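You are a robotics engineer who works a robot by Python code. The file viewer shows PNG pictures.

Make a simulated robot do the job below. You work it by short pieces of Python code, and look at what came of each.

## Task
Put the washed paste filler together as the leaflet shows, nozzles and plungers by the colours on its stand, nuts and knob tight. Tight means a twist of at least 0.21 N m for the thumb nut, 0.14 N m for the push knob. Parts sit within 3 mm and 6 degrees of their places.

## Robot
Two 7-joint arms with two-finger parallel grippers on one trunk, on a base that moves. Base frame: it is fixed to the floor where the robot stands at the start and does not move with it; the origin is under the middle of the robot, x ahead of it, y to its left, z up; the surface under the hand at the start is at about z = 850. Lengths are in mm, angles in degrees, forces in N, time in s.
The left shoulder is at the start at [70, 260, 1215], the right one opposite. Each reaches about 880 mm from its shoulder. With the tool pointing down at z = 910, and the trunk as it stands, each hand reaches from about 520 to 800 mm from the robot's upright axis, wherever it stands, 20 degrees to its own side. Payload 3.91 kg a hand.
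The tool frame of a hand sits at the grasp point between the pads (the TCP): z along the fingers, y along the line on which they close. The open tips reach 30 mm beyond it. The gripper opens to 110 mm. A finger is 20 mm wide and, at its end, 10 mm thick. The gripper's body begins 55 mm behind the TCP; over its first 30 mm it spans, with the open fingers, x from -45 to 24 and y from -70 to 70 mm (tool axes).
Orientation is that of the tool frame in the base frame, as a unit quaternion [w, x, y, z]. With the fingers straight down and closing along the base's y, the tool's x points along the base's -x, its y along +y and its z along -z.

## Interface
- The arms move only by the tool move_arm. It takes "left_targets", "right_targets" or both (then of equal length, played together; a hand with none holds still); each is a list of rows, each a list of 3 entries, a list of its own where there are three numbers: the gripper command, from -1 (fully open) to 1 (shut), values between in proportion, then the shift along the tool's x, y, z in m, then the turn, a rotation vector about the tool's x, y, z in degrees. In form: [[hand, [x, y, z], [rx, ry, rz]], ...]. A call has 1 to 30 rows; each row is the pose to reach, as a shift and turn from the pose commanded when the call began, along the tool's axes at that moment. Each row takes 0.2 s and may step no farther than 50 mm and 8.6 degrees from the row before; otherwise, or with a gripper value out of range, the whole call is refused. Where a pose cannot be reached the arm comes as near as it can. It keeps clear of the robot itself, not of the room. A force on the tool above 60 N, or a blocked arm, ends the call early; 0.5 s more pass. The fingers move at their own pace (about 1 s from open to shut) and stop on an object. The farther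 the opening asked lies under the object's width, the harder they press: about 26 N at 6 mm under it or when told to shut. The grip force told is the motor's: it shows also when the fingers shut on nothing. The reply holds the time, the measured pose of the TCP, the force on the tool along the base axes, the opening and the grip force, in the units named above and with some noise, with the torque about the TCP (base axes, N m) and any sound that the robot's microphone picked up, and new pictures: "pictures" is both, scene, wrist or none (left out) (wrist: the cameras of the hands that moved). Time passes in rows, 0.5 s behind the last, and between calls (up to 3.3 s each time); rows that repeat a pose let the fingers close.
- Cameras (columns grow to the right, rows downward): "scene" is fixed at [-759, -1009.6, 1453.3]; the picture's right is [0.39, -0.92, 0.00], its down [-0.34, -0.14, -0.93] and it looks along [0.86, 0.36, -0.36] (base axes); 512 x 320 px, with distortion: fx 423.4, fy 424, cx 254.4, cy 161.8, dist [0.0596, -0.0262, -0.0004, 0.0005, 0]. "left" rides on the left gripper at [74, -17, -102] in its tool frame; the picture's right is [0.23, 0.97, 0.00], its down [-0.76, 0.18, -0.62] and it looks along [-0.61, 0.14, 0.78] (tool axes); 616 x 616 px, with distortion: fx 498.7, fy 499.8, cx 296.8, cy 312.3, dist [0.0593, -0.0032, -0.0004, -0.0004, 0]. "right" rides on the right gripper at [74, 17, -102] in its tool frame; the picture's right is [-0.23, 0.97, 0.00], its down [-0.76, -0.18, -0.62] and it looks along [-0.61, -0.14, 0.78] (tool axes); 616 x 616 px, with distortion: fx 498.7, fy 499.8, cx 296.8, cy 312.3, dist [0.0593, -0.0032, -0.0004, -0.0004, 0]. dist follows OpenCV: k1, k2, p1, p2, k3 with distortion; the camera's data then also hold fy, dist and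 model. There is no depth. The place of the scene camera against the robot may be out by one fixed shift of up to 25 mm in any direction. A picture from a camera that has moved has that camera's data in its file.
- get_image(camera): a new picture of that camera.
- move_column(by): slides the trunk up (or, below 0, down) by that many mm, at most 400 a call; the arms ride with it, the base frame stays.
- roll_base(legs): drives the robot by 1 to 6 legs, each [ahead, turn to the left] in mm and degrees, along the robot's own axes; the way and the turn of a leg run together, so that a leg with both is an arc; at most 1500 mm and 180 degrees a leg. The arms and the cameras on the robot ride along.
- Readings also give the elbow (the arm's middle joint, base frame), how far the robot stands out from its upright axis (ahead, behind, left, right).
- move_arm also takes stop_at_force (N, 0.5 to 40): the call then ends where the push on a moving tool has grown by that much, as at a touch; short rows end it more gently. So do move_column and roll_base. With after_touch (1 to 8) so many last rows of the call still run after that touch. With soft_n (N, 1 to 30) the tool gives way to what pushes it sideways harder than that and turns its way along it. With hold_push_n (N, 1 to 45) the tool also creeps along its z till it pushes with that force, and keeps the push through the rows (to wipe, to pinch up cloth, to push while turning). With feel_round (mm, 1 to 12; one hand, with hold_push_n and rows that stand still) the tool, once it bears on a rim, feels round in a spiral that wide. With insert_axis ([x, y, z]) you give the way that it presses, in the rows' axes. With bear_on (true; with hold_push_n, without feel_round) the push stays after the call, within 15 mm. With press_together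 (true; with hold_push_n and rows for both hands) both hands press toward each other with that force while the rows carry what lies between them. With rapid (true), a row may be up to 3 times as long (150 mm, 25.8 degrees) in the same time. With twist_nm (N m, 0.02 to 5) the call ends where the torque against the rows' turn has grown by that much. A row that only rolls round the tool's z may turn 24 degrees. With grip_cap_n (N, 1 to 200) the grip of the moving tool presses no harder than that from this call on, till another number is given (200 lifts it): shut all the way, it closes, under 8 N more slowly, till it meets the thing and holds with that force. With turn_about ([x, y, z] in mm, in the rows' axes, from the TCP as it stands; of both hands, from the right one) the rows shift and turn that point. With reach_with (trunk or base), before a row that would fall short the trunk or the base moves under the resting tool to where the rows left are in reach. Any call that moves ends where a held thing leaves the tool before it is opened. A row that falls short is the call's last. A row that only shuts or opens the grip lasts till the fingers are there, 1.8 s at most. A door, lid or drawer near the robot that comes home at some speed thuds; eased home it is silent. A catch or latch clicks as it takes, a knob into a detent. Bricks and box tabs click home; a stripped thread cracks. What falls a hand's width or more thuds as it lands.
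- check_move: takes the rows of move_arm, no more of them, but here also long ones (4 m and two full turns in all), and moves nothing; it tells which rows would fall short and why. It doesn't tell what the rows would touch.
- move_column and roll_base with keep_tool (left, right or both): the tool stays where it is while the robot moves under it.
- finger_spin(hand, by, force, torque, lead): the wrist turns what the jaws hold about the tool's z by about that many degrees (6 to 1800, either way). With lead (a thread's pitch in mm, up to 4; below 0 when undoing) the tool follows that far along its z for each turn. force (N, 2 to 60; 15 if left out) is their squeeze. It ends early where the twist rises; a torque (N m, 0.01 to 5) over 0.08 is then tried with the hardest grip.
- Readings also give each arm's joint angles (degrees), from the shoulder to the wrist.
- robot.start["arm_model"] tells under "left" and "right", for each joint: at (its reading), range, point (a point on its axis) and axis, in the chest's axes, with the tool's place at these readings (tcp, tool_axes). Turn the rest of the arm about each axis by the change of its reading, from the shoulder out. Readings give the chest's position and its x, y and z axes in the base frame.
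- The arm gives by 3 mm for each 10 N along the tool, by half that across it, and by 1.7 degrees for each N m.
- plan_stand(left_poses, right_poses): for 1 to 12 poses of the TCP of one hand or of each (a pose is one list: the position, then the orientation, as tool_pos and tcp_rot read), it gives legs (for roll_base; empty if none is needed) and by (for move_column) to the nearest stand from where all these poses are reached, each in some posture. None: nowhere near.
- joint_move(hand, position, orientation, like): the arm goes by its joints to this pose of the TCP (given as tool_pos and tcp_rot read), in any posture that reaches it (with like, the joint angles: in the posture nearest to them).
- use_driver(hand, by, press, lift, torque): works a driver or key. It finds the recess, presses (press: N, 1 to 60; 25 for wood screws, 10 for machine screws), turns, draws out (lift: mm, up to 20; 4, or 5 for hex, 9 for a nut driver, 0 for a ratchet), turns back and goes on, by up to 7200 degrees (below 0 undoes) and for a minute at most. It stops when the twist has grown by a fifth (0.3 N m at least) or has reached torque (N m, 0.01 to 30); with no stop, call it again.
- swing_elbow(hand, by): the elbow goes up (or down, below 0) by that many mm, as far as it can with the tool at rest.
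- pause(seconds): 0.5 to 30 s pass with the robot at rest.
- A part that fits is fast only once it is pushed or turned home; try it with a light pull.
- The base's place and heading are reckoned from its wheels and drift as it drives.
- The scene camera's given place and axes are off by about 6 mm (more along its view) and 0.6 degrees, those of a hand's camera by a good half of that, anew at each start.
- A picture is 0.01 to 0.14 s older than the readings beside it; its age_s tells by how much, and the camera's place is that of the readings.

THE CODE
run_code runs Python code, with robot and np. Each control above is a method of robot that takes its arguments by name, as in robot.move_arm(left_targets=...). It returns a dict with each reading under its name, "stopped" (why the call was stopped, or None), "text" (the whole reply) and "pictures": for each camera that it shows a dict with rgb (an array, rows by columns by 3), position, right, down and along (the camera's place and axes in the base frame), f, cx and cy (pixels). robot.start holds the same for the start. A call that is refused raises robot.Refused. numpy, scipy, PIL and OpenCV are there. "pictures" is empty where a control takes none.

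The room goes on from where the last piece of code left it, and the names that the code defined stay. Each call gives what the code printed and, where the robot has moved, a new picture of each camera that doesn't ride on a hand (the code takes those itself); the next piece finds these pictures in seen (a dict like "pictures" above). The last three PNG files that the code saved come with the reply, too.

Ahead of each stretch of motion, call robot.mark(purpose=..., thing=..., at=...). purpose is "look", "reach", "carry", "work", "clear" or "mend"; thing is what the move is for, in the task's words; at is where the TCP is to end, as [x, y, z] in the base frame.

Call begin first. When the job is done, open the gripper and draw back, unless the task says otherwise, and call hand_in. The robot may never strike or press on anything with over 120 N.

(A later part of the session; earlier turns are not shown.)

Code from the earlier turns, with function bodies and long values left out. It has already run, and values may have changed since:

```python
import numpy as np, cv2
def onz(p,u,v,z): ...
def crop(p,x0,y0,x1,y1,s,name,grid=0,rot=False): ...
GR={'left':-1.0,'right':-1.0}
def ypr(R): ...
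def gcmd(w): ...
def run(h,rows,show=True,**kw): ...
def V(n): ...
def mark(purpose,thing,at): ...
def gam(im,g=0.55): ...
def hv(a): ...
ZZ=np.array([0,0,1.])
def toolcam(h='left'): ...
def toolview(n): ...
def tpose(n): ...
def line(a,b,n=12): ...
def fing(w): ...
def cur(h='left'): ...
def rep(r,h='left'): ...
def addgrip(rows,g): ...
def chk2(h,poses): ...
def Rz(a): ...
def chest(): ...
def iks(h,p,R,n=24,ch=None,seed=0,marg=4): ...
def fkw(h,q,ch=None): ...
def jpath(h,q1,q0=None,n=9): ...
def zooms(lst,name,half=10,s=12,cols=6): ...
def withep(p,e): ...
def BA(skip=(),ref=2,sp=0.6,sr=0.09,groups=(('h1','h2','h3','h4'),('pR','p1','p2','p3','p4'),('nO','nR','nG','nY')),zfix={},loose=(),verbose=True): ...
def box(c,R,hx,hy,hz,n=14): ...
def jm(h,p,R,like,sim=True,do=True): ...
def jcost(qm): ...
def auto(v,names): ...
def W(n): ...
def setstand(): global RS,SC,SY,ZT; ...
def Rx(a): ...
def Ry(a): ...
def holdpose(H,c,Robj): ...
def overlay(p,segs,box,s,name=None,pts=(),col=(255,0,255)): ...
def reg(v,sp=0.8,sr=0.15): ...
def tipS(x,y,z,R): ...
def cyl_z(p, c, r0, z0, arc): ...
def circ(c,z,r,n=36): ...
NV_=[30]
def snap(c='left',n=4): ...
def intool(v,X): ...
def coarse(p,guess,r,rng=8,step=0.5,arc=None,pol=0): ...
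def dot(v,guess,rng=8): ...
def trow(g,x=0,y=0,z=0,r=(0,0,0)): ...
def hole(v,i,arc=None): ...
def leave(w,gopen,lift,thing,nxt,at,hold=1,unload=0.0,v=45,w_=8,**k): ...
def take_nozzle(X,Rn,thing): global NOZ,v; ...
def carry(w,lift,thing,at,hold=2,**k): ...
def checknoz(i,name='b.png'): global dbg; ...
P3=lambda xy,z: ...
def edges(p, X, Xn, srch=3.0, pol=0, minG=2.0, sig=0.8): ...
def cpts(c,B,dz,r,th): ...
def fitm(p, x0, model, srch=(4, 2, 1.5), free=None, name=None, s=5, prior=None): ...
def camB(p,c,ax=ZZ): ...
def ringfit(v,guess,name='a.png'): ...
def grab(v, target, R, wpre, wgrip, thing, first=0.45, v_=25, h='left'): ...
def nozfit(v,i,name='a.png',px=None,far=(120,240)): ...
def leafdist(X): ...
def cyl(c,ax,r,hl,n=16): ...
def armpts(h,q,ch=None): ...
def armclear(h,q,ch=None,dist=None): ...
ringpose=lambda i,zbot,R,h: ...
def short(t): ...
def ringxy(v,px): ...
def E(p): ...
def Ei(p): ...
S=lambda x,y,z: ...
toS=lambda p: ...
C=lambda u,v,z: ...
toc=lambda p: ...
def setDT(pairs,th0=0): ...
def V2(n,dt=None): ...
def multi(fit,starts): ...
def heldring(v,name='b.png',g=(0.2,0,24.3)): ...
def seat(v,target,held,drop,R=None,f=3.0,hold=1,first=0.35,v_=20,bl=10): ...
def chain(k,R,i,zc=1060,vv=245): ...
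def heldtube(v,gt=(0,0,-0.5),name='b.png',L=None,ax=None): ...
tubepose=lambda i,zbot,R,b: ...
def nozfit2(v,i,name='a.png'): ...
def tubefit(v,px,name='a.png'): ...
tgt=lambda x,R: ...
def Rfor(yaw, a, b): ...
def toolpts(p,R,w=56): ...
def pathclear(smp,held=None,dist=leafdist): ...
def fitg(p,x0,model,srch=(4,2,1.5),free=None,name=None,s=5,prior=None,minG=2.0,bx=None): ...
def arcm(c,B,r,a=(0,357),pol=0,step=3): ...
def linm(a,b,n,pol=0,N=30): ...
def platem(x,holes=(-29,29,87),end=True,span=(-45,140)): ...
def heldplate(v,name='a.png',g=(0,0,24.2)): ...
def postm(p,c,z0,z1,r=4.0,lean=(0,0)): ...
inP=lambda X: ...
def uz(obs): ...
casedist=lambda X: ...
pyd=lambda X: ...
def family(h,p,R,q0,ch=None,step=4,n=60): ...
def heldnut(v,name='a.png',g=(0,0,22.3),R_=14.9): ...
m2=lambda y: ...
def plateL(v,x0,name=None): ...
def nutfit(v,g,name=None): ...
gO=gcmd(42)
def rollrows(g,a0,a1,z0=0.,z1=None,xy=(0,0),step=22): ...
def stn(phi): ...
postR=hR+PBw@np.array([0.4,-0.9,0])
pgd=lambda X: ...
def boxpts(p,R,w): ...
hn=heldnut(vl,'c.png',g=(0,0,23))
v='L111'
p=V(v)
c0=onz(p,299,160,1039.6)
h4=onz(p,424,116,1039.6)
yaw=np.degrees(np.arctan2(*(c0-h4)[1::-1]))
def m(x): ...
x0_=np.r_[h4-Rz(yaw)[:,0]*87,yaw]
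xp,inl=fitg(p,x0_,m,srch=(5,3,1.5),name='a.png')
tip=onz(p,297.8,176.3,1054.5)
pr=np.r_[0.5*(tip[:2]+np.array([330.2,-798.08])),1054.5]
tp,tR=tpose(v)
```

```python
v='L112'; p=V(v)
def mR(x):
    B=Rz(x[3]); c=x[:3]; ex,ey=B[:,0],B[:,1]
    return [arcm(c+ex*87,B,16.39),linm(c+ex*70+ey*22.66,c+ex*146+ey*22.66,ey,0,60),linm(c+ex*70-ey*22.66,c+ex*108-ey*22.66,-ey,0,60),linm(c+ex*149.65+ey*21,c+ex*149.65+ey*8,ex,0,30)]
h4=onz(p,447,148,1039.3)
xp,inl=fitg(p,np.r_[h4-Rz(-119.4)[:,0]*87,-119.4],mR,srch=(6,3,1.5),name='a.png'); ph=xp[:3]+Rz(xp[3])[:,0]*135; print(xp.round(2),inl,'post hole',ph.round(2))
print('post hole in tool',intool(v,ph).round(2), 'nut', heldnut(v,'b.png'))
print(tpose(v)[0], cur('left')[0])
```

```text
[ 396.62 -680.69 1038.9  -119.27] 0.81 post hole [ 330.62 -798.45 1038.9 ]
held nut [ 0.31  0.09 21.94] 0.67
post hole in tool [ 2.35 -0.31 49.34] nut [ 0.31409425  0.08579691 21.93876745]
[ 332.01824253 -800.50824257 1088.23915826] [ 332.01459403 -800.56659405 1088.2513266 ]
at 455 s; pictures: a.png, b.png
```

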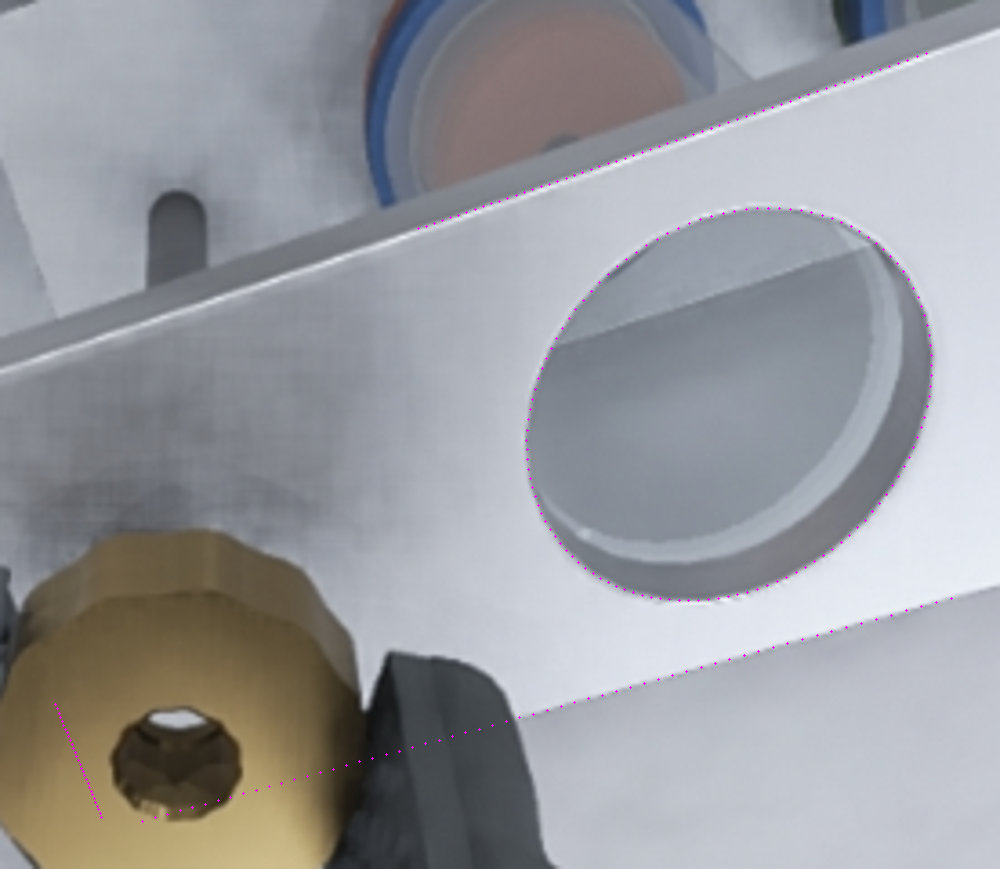

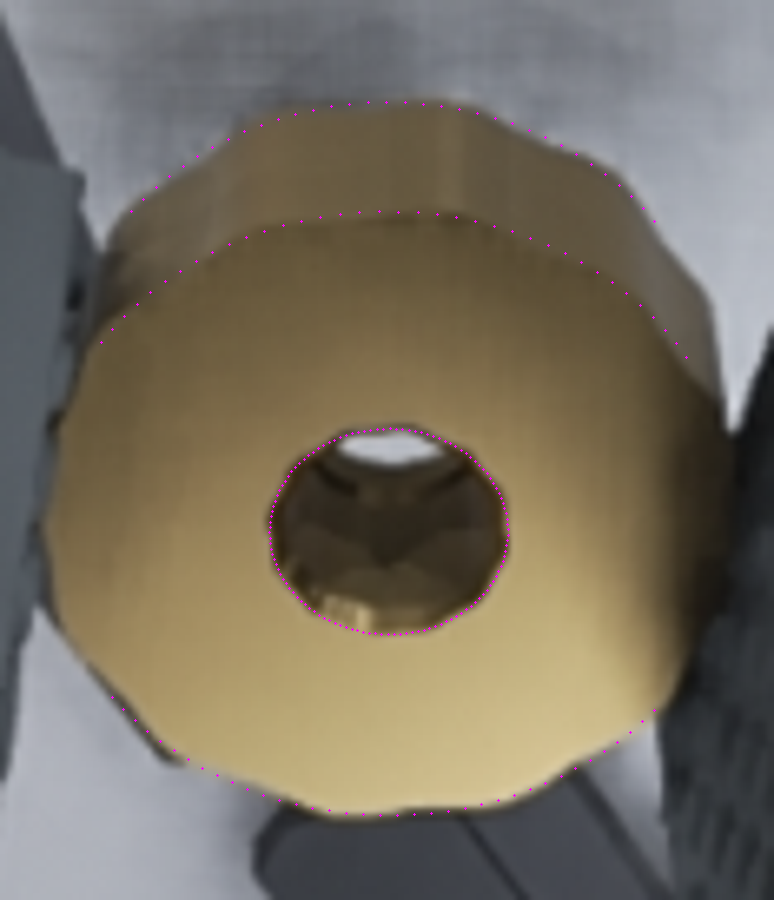

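```python
gN=gcmd(23); print(GR['left'],gN)
g=GR['left']
rows=[trow(g,1.9,-0.3,0),trow(g,1.9,-0.3,0)]+rollrows(g,0,310,xy=(1.9,-0.3),step=20)
print(len(rows), robot.check_move(left_targets=rows)['text'][:200])
mark('work','thumb nut',[330.5,-798.6,1076])
r=run('left',rows,hold_push_n=4,twist_nm=0.12,turn_about=[0.5,0.05,0])
print(r['text'][:600])
print(snap('left'),snap('right'))
crop(V('L%d'%NV_[0]),150,40,500,400,2.5,'a.png',grid=20)
crop(V('R%d'%NV_[0]),320,10,440,110,7,'b.png',grid=20)
```

```text
0.5545454545454546 0.5818181818181818
19 every row is in reach
t=459.7 stop=None left p=[ 330.3 -798.1 1075.9] ytr=[-10.41, 0.07, 0.31] F=[0.5, -1.7, 2.8] T=[-0.1, 0.0, 0.06] w=28.5 g=14.3 q=[103.9, 6.3, -147.9, 73.3, -37.6, 27.6, -129.6] chest z=1421.5
clock: 459.7
left_tool_pos: [330.6, -798.7, 1076.5]
left_tcp_rot: [0.001, 0.091, 0.996, 0.002]
left_contact_force: [0.5, -1.7, 2.8]
left_wrist_torque: [-0.1, 0.0, 0.06]
left_gripper_width: 28.5
left_grip_force: 14.3
left_joint angles: [103.9, 6.3, -147.9, 73.3, -37.6, 27.6, -129.6]
left_elbow: [381.7, -598.6, 1484.8]
right_tool_pos: [-114.6, -698.2, 1118.9]
right_tcp_rot: [0.018, 0.719, -0.024, 0.695]
right_contact_force: [0.6, 0.1, 0.0]
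right_wrist_torque: [0.0, -0.01, 0.02]
right_gripper_width: 109.7
right_grip_force: 0.0
right_joint angles: [58.4, 64.6, -110.7, 108.9, 23.1, 32.7, -123.8]
ri
L113 R113
at 460 s; pictures: scene, a.png, b.png
```

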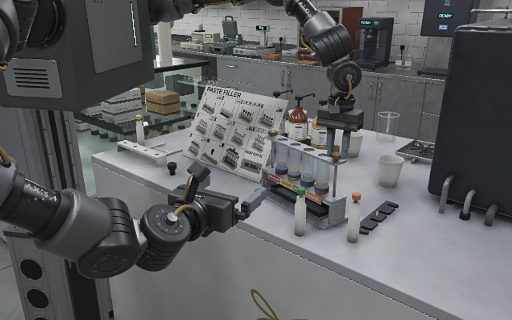

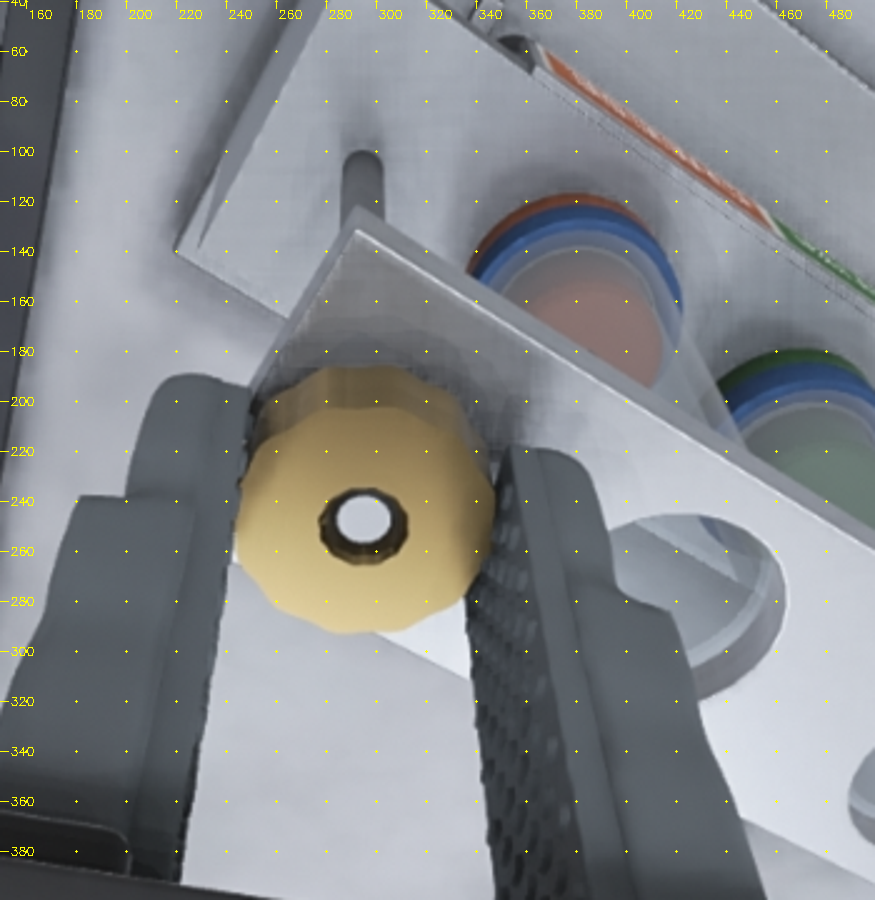

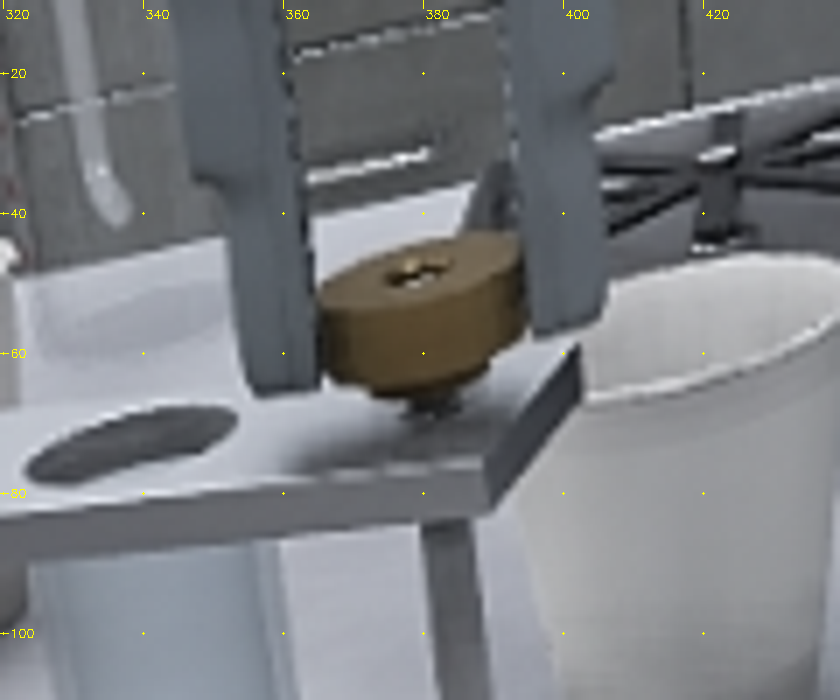

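```python
hn2=heldnut('L113','a.png')
print(cur('left')[0], ypr(cur('left')[1]))
print(gO, gcmd(42))
```

```text
held nut [-0.08  0.09 21.83] 0.8
[ 330.25231825 -798.06576963 1075.91833675] [-10.41   0.07   0.31]
0.23636363636363633 0.23636363636363633
at 460 s; pictures: a.png
```

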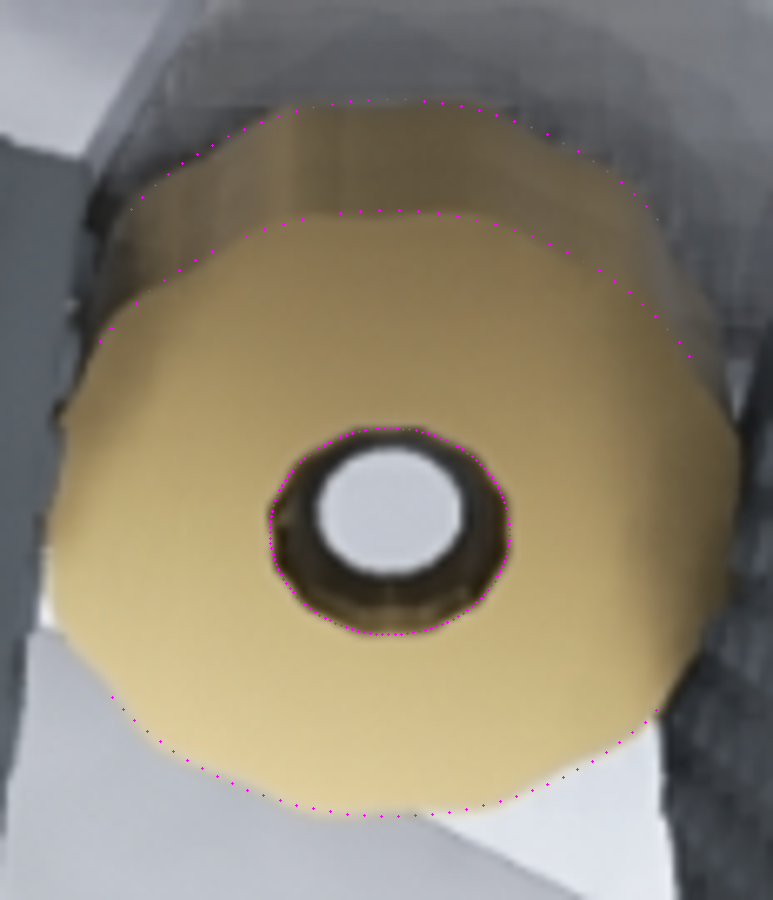

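```python
def stroke(deg=300,tw=0.3,push=3,wg=22,xy=(0,0),dz=0.0,back=None,thing='thumb nut',gO_=None):
    back=deg if back is None else back; gO_=gO if gO_ is None else gO_
    g=gcmd(wg)
    rows=[trow(gO_)]+rollrows(gO_,0,-back,0,dz,xy=xy,step=23.5); rows+=[[g]+rows[-1][1:]]
    t=robot.check_move(left_targets=rows)['text']
    if 'every row' not in t: print(t); return
    r=run('left',rows)
    rows=rollrows(g,0,deg,0,(0 if push else 1.25*deg/360),step=22)
    kw=dict(twist_nm=tw); 
    if push: kw['hold_push_n']=push
    return run('left',rows,**kw)
mark('work','thumb nut',[330.3,-798.1,1074])
r=stroke(300,tw=0.2,push=3)
print(snap('left'),snap('right'))
crop(V('R%d'%NV_[0]),140,10,440,130,3.3,'b.png',grid=20)
hn2=heldnut('L%d'%NV_[0],'a.png')
```

```text
t=465.2 stop=None left p=[ 330.7 -798.2 1075.1] ytr=[-69.97, -0.25, 0.0] F=[-2.6, -0.6, 0.6] T=[0.02, 0.03, 0.0] w=28.8 g=25.4 q=[89.2, 15.0, -108.2, 62.9, -73.2, 7.8, 146.9] chest z=1419.5
t=468.8 stop=None left p=[ 328.9 -799.1 1075. ] ytr=[-10.27, 0.02, 0.07] F=[-2.3, -0.5, 3.3] T=[0.0, 0.03, 0.03] w=28.8 g=25.8 q=[103.6, 6.5, -147.8, 73.3, -37.4, 27.2, -129.4] chest z=1419.5
L114 R114
held nut [-0.35  0.04 20.15] 0.82
at 469 s; pictures: scene, b.png, a.png
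```

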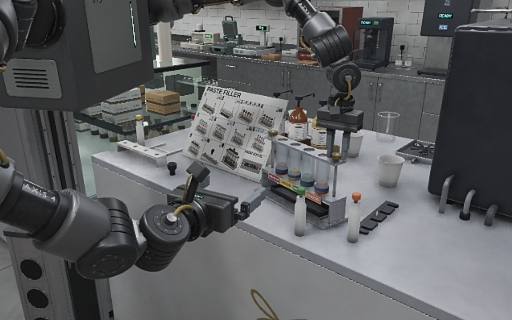

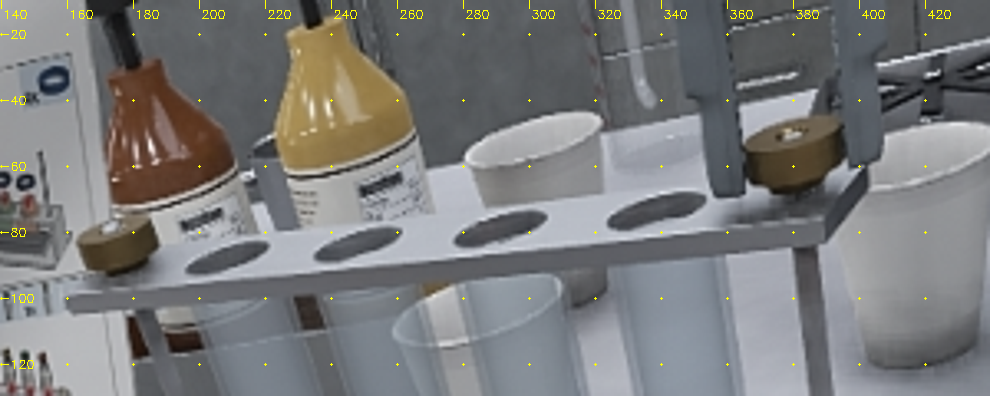

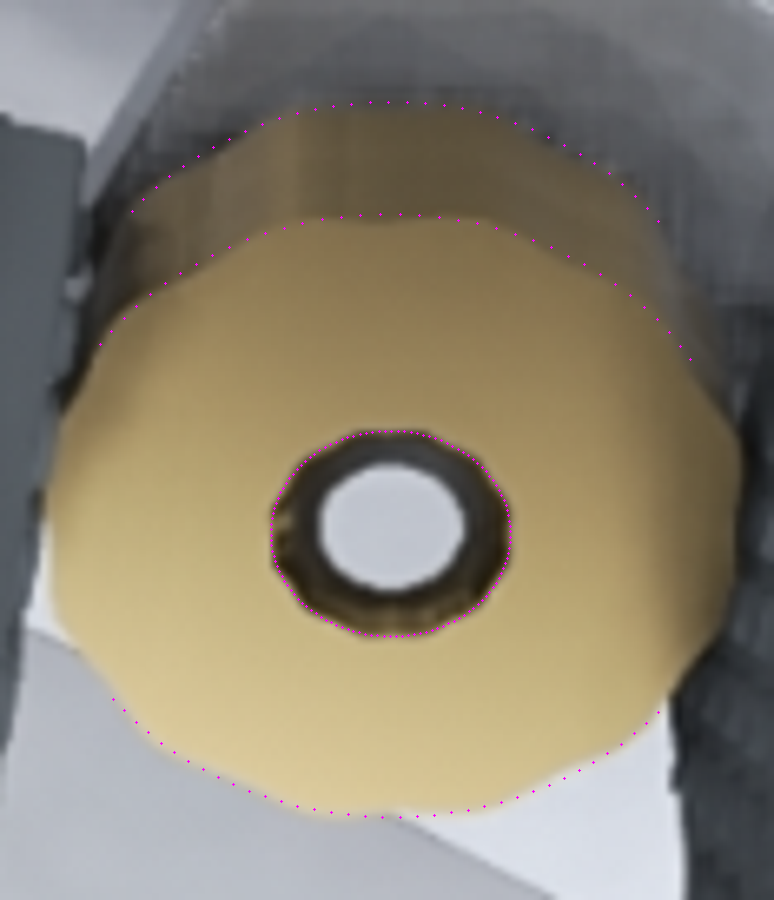

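```python
r=stroke(300,tw=0.25,push=3,xy=(-0.3,0))
print(snap('left'),snap('right'))
crop(V('R%d'%NV_[0]),140,10,440,130,3.3,'b.png',grid=20)
hn2=heldnut('L%d'%NV_[0],'a.png',g=(0,0,20.5))
```

```text
t=474.4 stop=None left p=[ 330.2 -799.6 1073. ] ytr=[-70.24, -0.35, -0.2] F=[-3.6, -1.9, -0.4] T=[0.02, -0.01, -0.05] w=28.1 g=24.8 q=[88.2, 15.1, -106.9, 62.0, -73.7, 6.9, 145.5] chest z=1422.2
t=477.9 stop=None left p=[ 329.8 -798.5 1071.7] ytr=[-10.4, 0.09, 0.04] F=[-3.7, -0.8, 3.4] T=[0.0, 0.0, -0.02] w=27.3 g=23.0 q=[103.0, 6.4, -147.8, 72.8, -37.4, 26.9, -129.8] chest z=1422.3
L115 R115
held nut [-0.52  0.14 19.25] 0.79
at 478 s; pictures: scene, b.png, a.png
```

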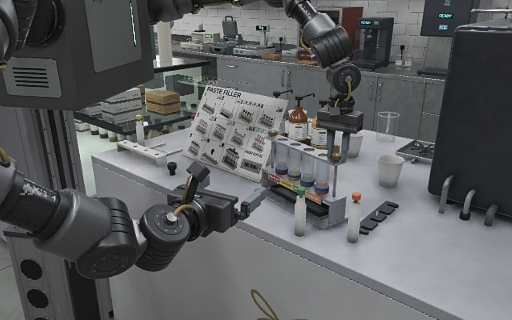

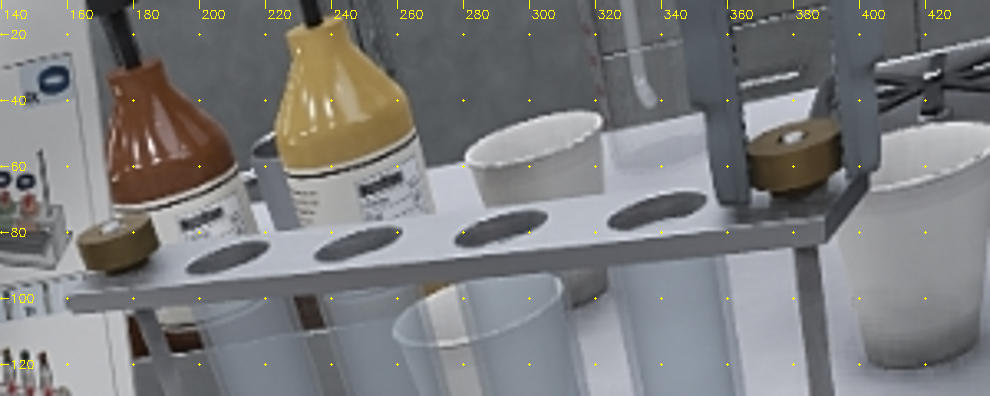

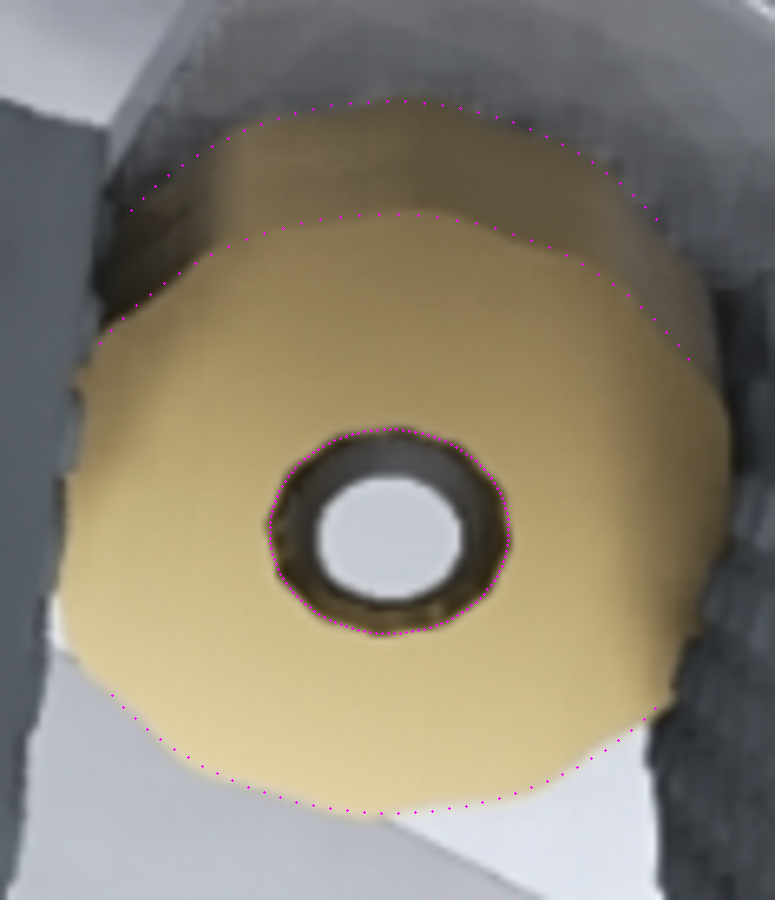

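```python
crop(V('R115'),345,35,410,90,13,'a.png',grid=10)
crop(V('L115'),150,40,500,400,2.5,'b.png',grid=20)
v='L115'; p=V(v)
def mR2(x):
    B=Rz(x[3]); c=x[:3]; ex,ey=B[:,0],B[:,1]
    return [arcm(c+ex*87,B,16.39,(-170,20)),arcm(c+ex*29,B,16.39),linm(c+ex*20-ey*22.66,c+ex*146-ey*22.66,-ey,0,60),linm(c+ex*20+ey*22.66,c+ex*146+ey*22.66,ey,0,60),linm(c+ex*149.65+ey*21,c+ex*149.65-ey*21,ex,0,30)]
xp2,inl=fitg(p,xp,mR2,srch=(6,3,1.5),name='c.png'); ph=xp2[:3]+Rz(xp2[3])[:,0]*135; print(xp2.round(2),inl,'post hole in tool',intool(v,ph).round(2))
```

```text
[ 397.23 -681.93 1038.62 -120.16] 0.79 post hole in tool [ 0.51 -0.38 33.3 ]
at 478 s; pictures: a.png, b.png, c.png
```

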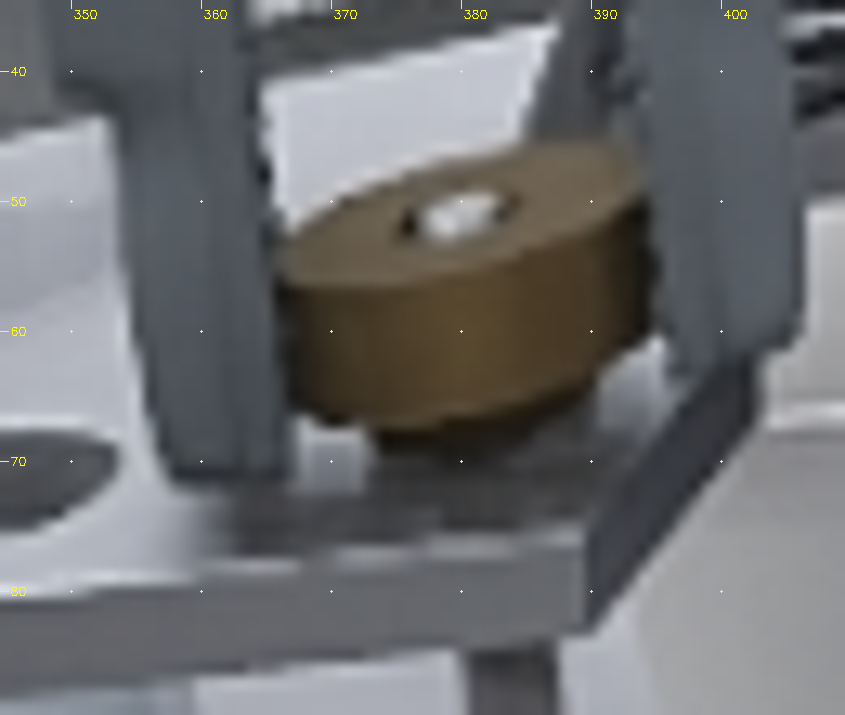

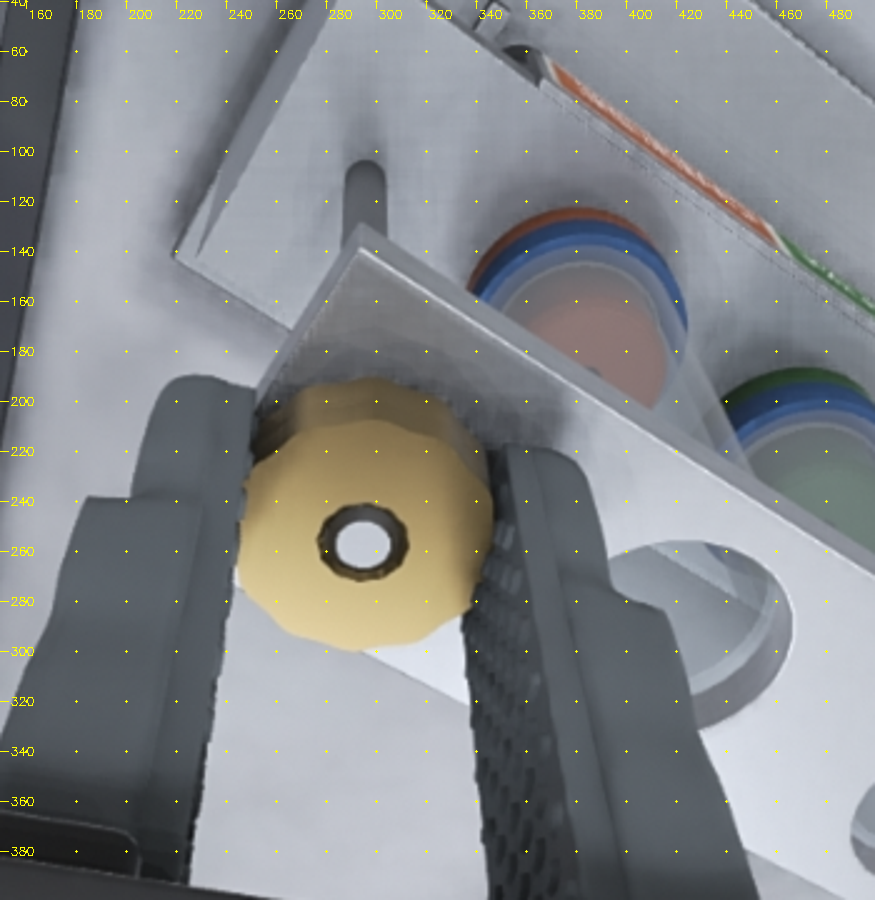

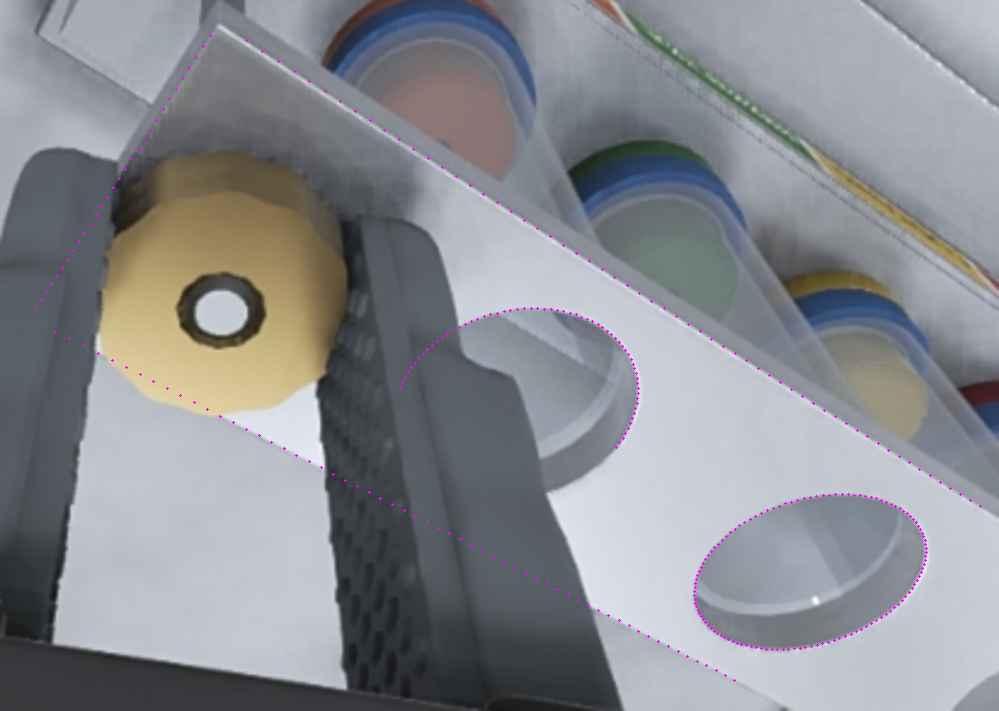

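```python
def stroke2(deg=300,tw=0.12,wg=22,xy=(0,0),dz=0.0,back=None,step=16,gO_=None,pitch=1.25):
    back=deg if back is None else back; gO_=gO if gO_ is None else gO_
    g=gcmd(wg)
    rows=[trow(gO_)]+rollrows(gO_,0,-back,0,dz,xy=xy,step=23.5); rows+=[[g]+rows[-1][1:]]
    t=robot.check_move(left_targets=rows)['text']
    if 'every row' not in t: print(t); return
    r=run('left',rows)
    return run('left',rollrows(g,0,deg,0,pitch*deg/360,step=step),twist_nm=tw)
r=stroke2(300,tw=0.12,dz=-2.0,step=18)
print(snap('left'),snap('right'))
crop(V('R%d'%NV_[0]),140,10,440,130,3.3,'b.png',grid=20)
hn2=heldnut('L%d'%NV_[0],'a.png',g=(0,0,20.5))
```

```text
t=483.6 stop=None left p=[ 329.2 -799.  1072.6] ytr=[-70.02, -0.22, -0.14] F=[-4.5, -2.3, 0.1] T=[0.02, -0.04, 0.0] w=28.7 g=25.7 q=[87.8, 14.9, -106.5, 61.7, -74.0, 6.3, 145.6] chest z=1423.2
t=487.8 stop=None left p=[ 330.1 -797.6 1070.2] ytr=[-10.35, -0.23, 0.05] F=[-2.8, -2.1, -0.1] T=[0.03, 0.04, 0.02] w=28.6 g=25.3 q=[96.1, 12.2, -127.9, 68.2, -57.2, 18.7, -143.1] chest z=1421.7
L116 R116
held nut [-0.16  0.05 18.86] 0.72
at 488 s; pictures: scene, b.png, a.png
```

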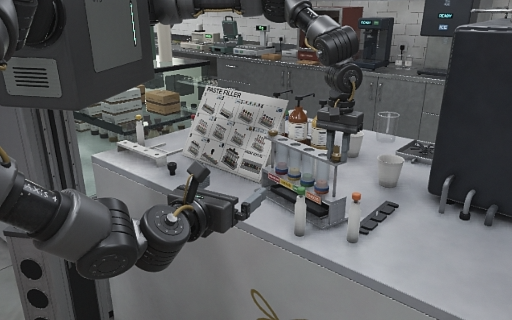

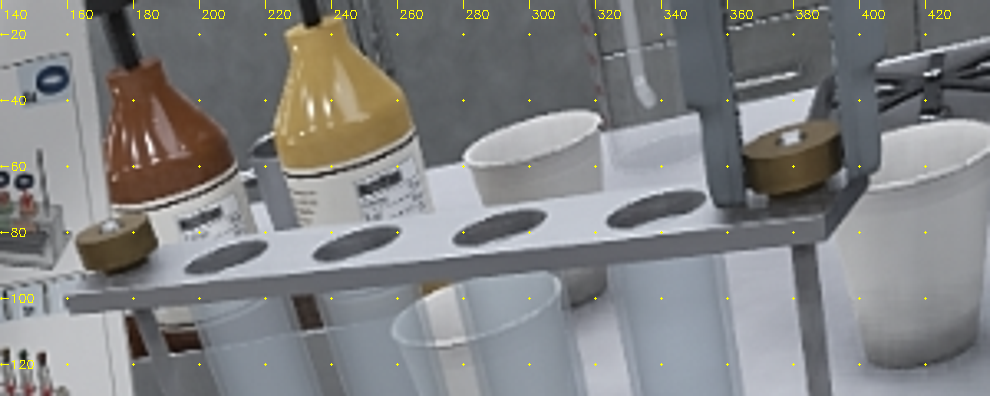

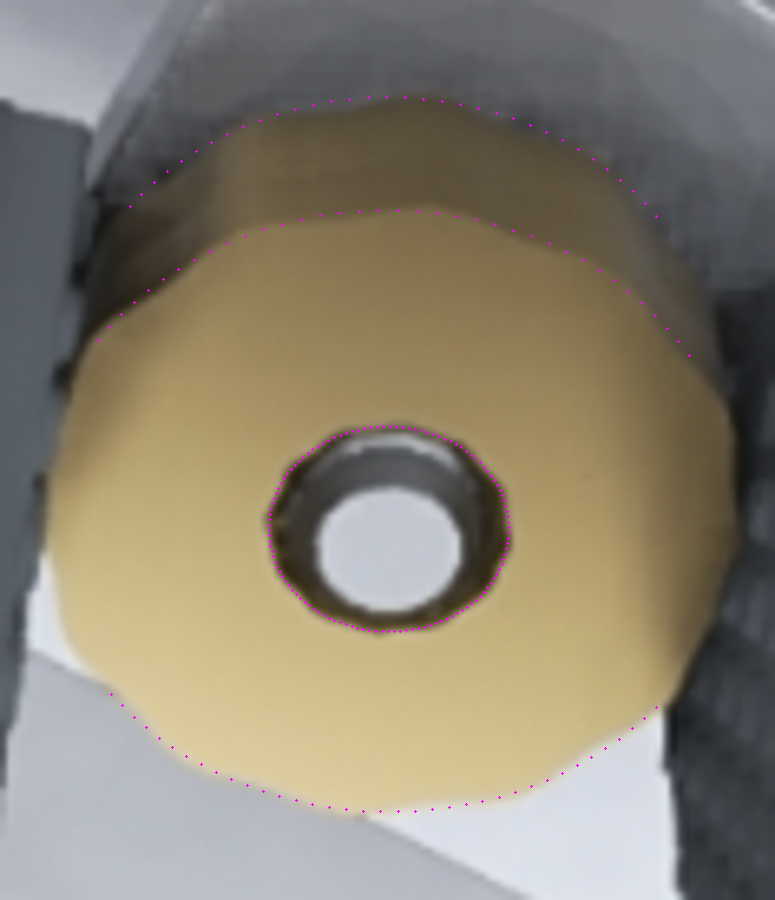

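```python
v='L116'; p=V(v)
xp2,inl=fitg(p,xp2,mR2,srch=(6,3,1.5)); ph=xp2[:3]+Rz(xp2[3])[:,0]*135; print(xp2.round(2),inl,'post hole in tool',intool(v,ph).round(2), 'height',(intool(v,ph)-hn2)[2])
crop(V('R116'),345,35,410,90,13,'a.png',grid=10)
crop(V('R116'),150,60,215,115,13,'b.png',grid=10)
crop(V('R113'),150,60,215,115,13,'c.png',grid=10)
```

```text
[ 395.31 -680.3  1037.93 -119.39] 0.8 post hole in tool [ 0.82 -0.95 32.28] height 13.421841146672133
at 488 s; pictures: a.png, b.png, c.png
```

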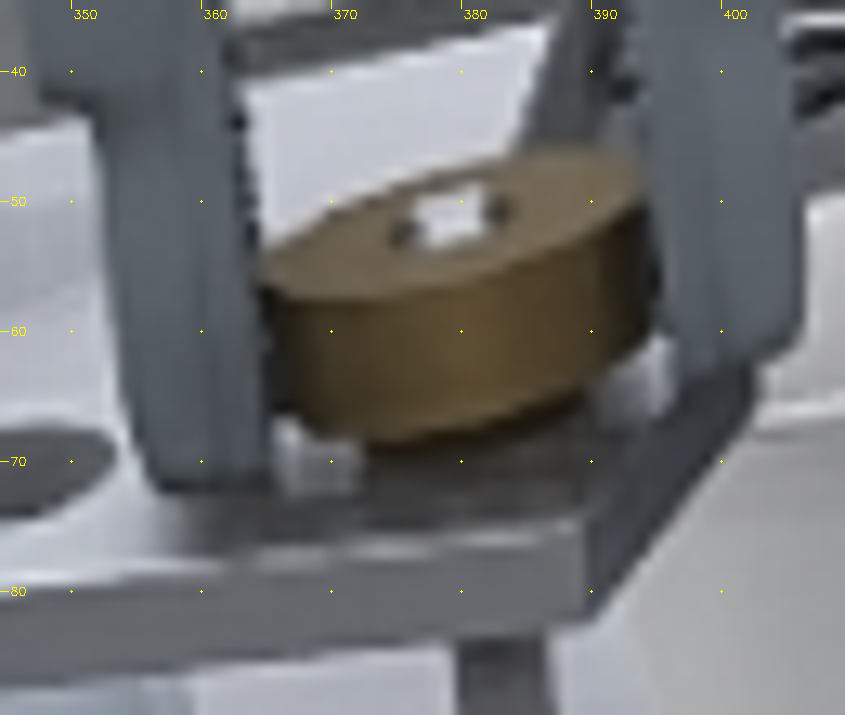

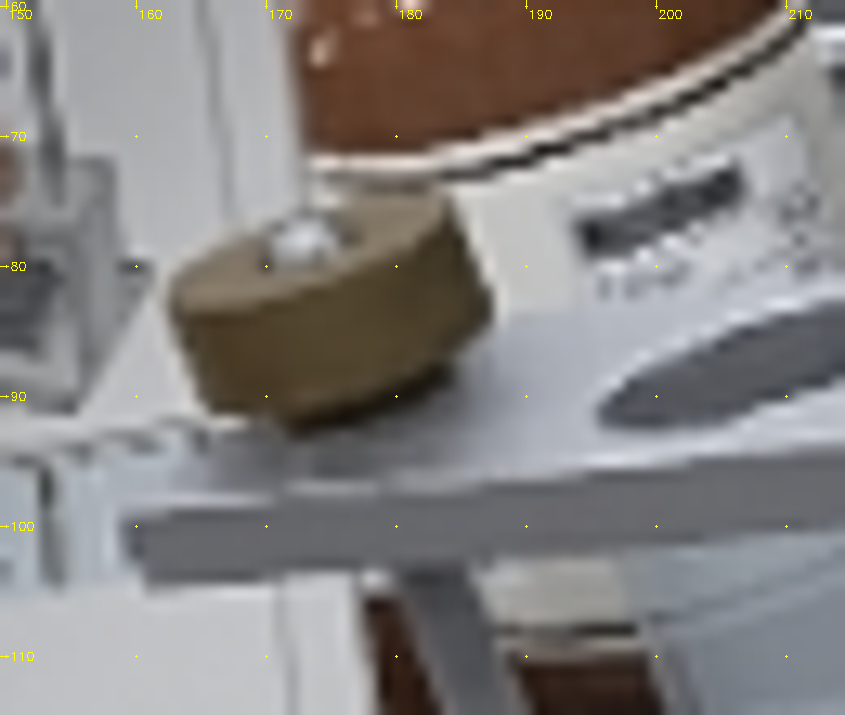

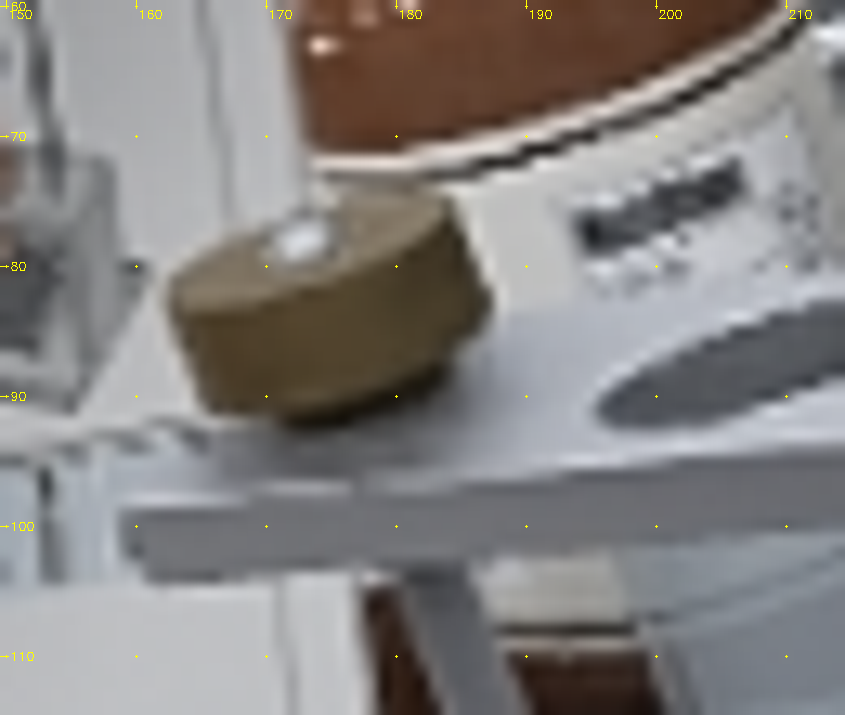

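```python
r=stroke2(290,tw=0.12,dz=-2.0,back=300,step=12,xy=(0.4,0))
print(snap('left'),snap('right'))
crop(V('R%d'%NV_[0]),140,10,440,130,3.3,'b.png',grid=20)
hn2=heldnut('L%d'%NV_[0],'a.png',g=(0,0,20.5))
```

```text
t=492.8 stop=None left p=[ 329.8 -798.  1072.8] ytr=[-70.07, -0.24, -0.19] F=[-2.9, -0.9, 0.1] T=[0.02, -0.04, 0.06] w=29.1 g=19.9 q=[87.9, 14.9, -107.5, 61.9, -73.1, 6.9, 145.9] chest z=1427.2
t=499.1 stop=None left p=[ 329.5 -798.4 1071.8] ytr=[-0.14, -0.03, 0.3] F=[0.2, -0.1, -0.1] T=[-0.02, 0.06, 0.02] w=28.6 g=25.7 q=[94.7, 12.2, -125.5, 66.7, -59.5, 17.5, -134.6] chest z=1427.4
L117 R117
held nut [-0.1   0.07 20.96] 0.6
at 499 s; pictures: scene, b.png, a.png
```

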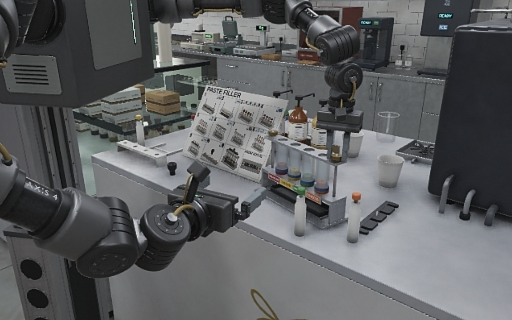

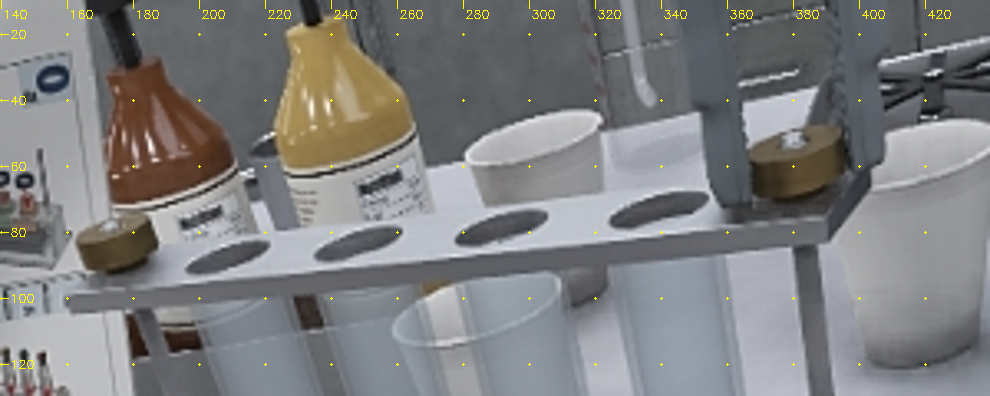

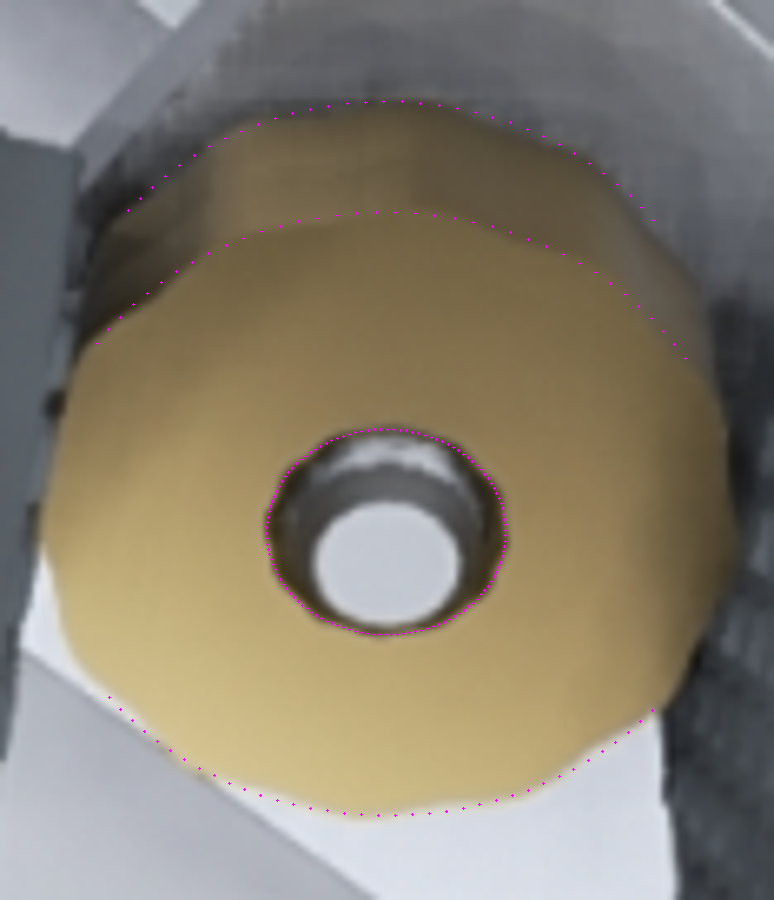

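```python
v='L117'; p=V(v)
xp2,inl=fitg(p,xp2,mR2,srch=(6,3,1.5)); ph=xp2[:3]+Rz(xp2[3])[:,0]*135; print(xp2.round(2),inl,'post hole in tool',intool(v,ph).round(2), 'height',(intool(v,ph)-hn2)[2])
crop(V('R117'),345,35,410,90,13,'a.png',grid=10)
crop(V('R117'),150,60,215,115,13,'b.png',grid=10)
crop(V('L117'),0,0,616,616,1.5,'c.png')
```

```text
[ 394.27 -681.21 1038.13 -119.26] 0.73 post hole in tool [ 0.96 -0.97 33.41] height 12.44969177369746
at 499 s; pictures: a.png, b.png, c.png
```

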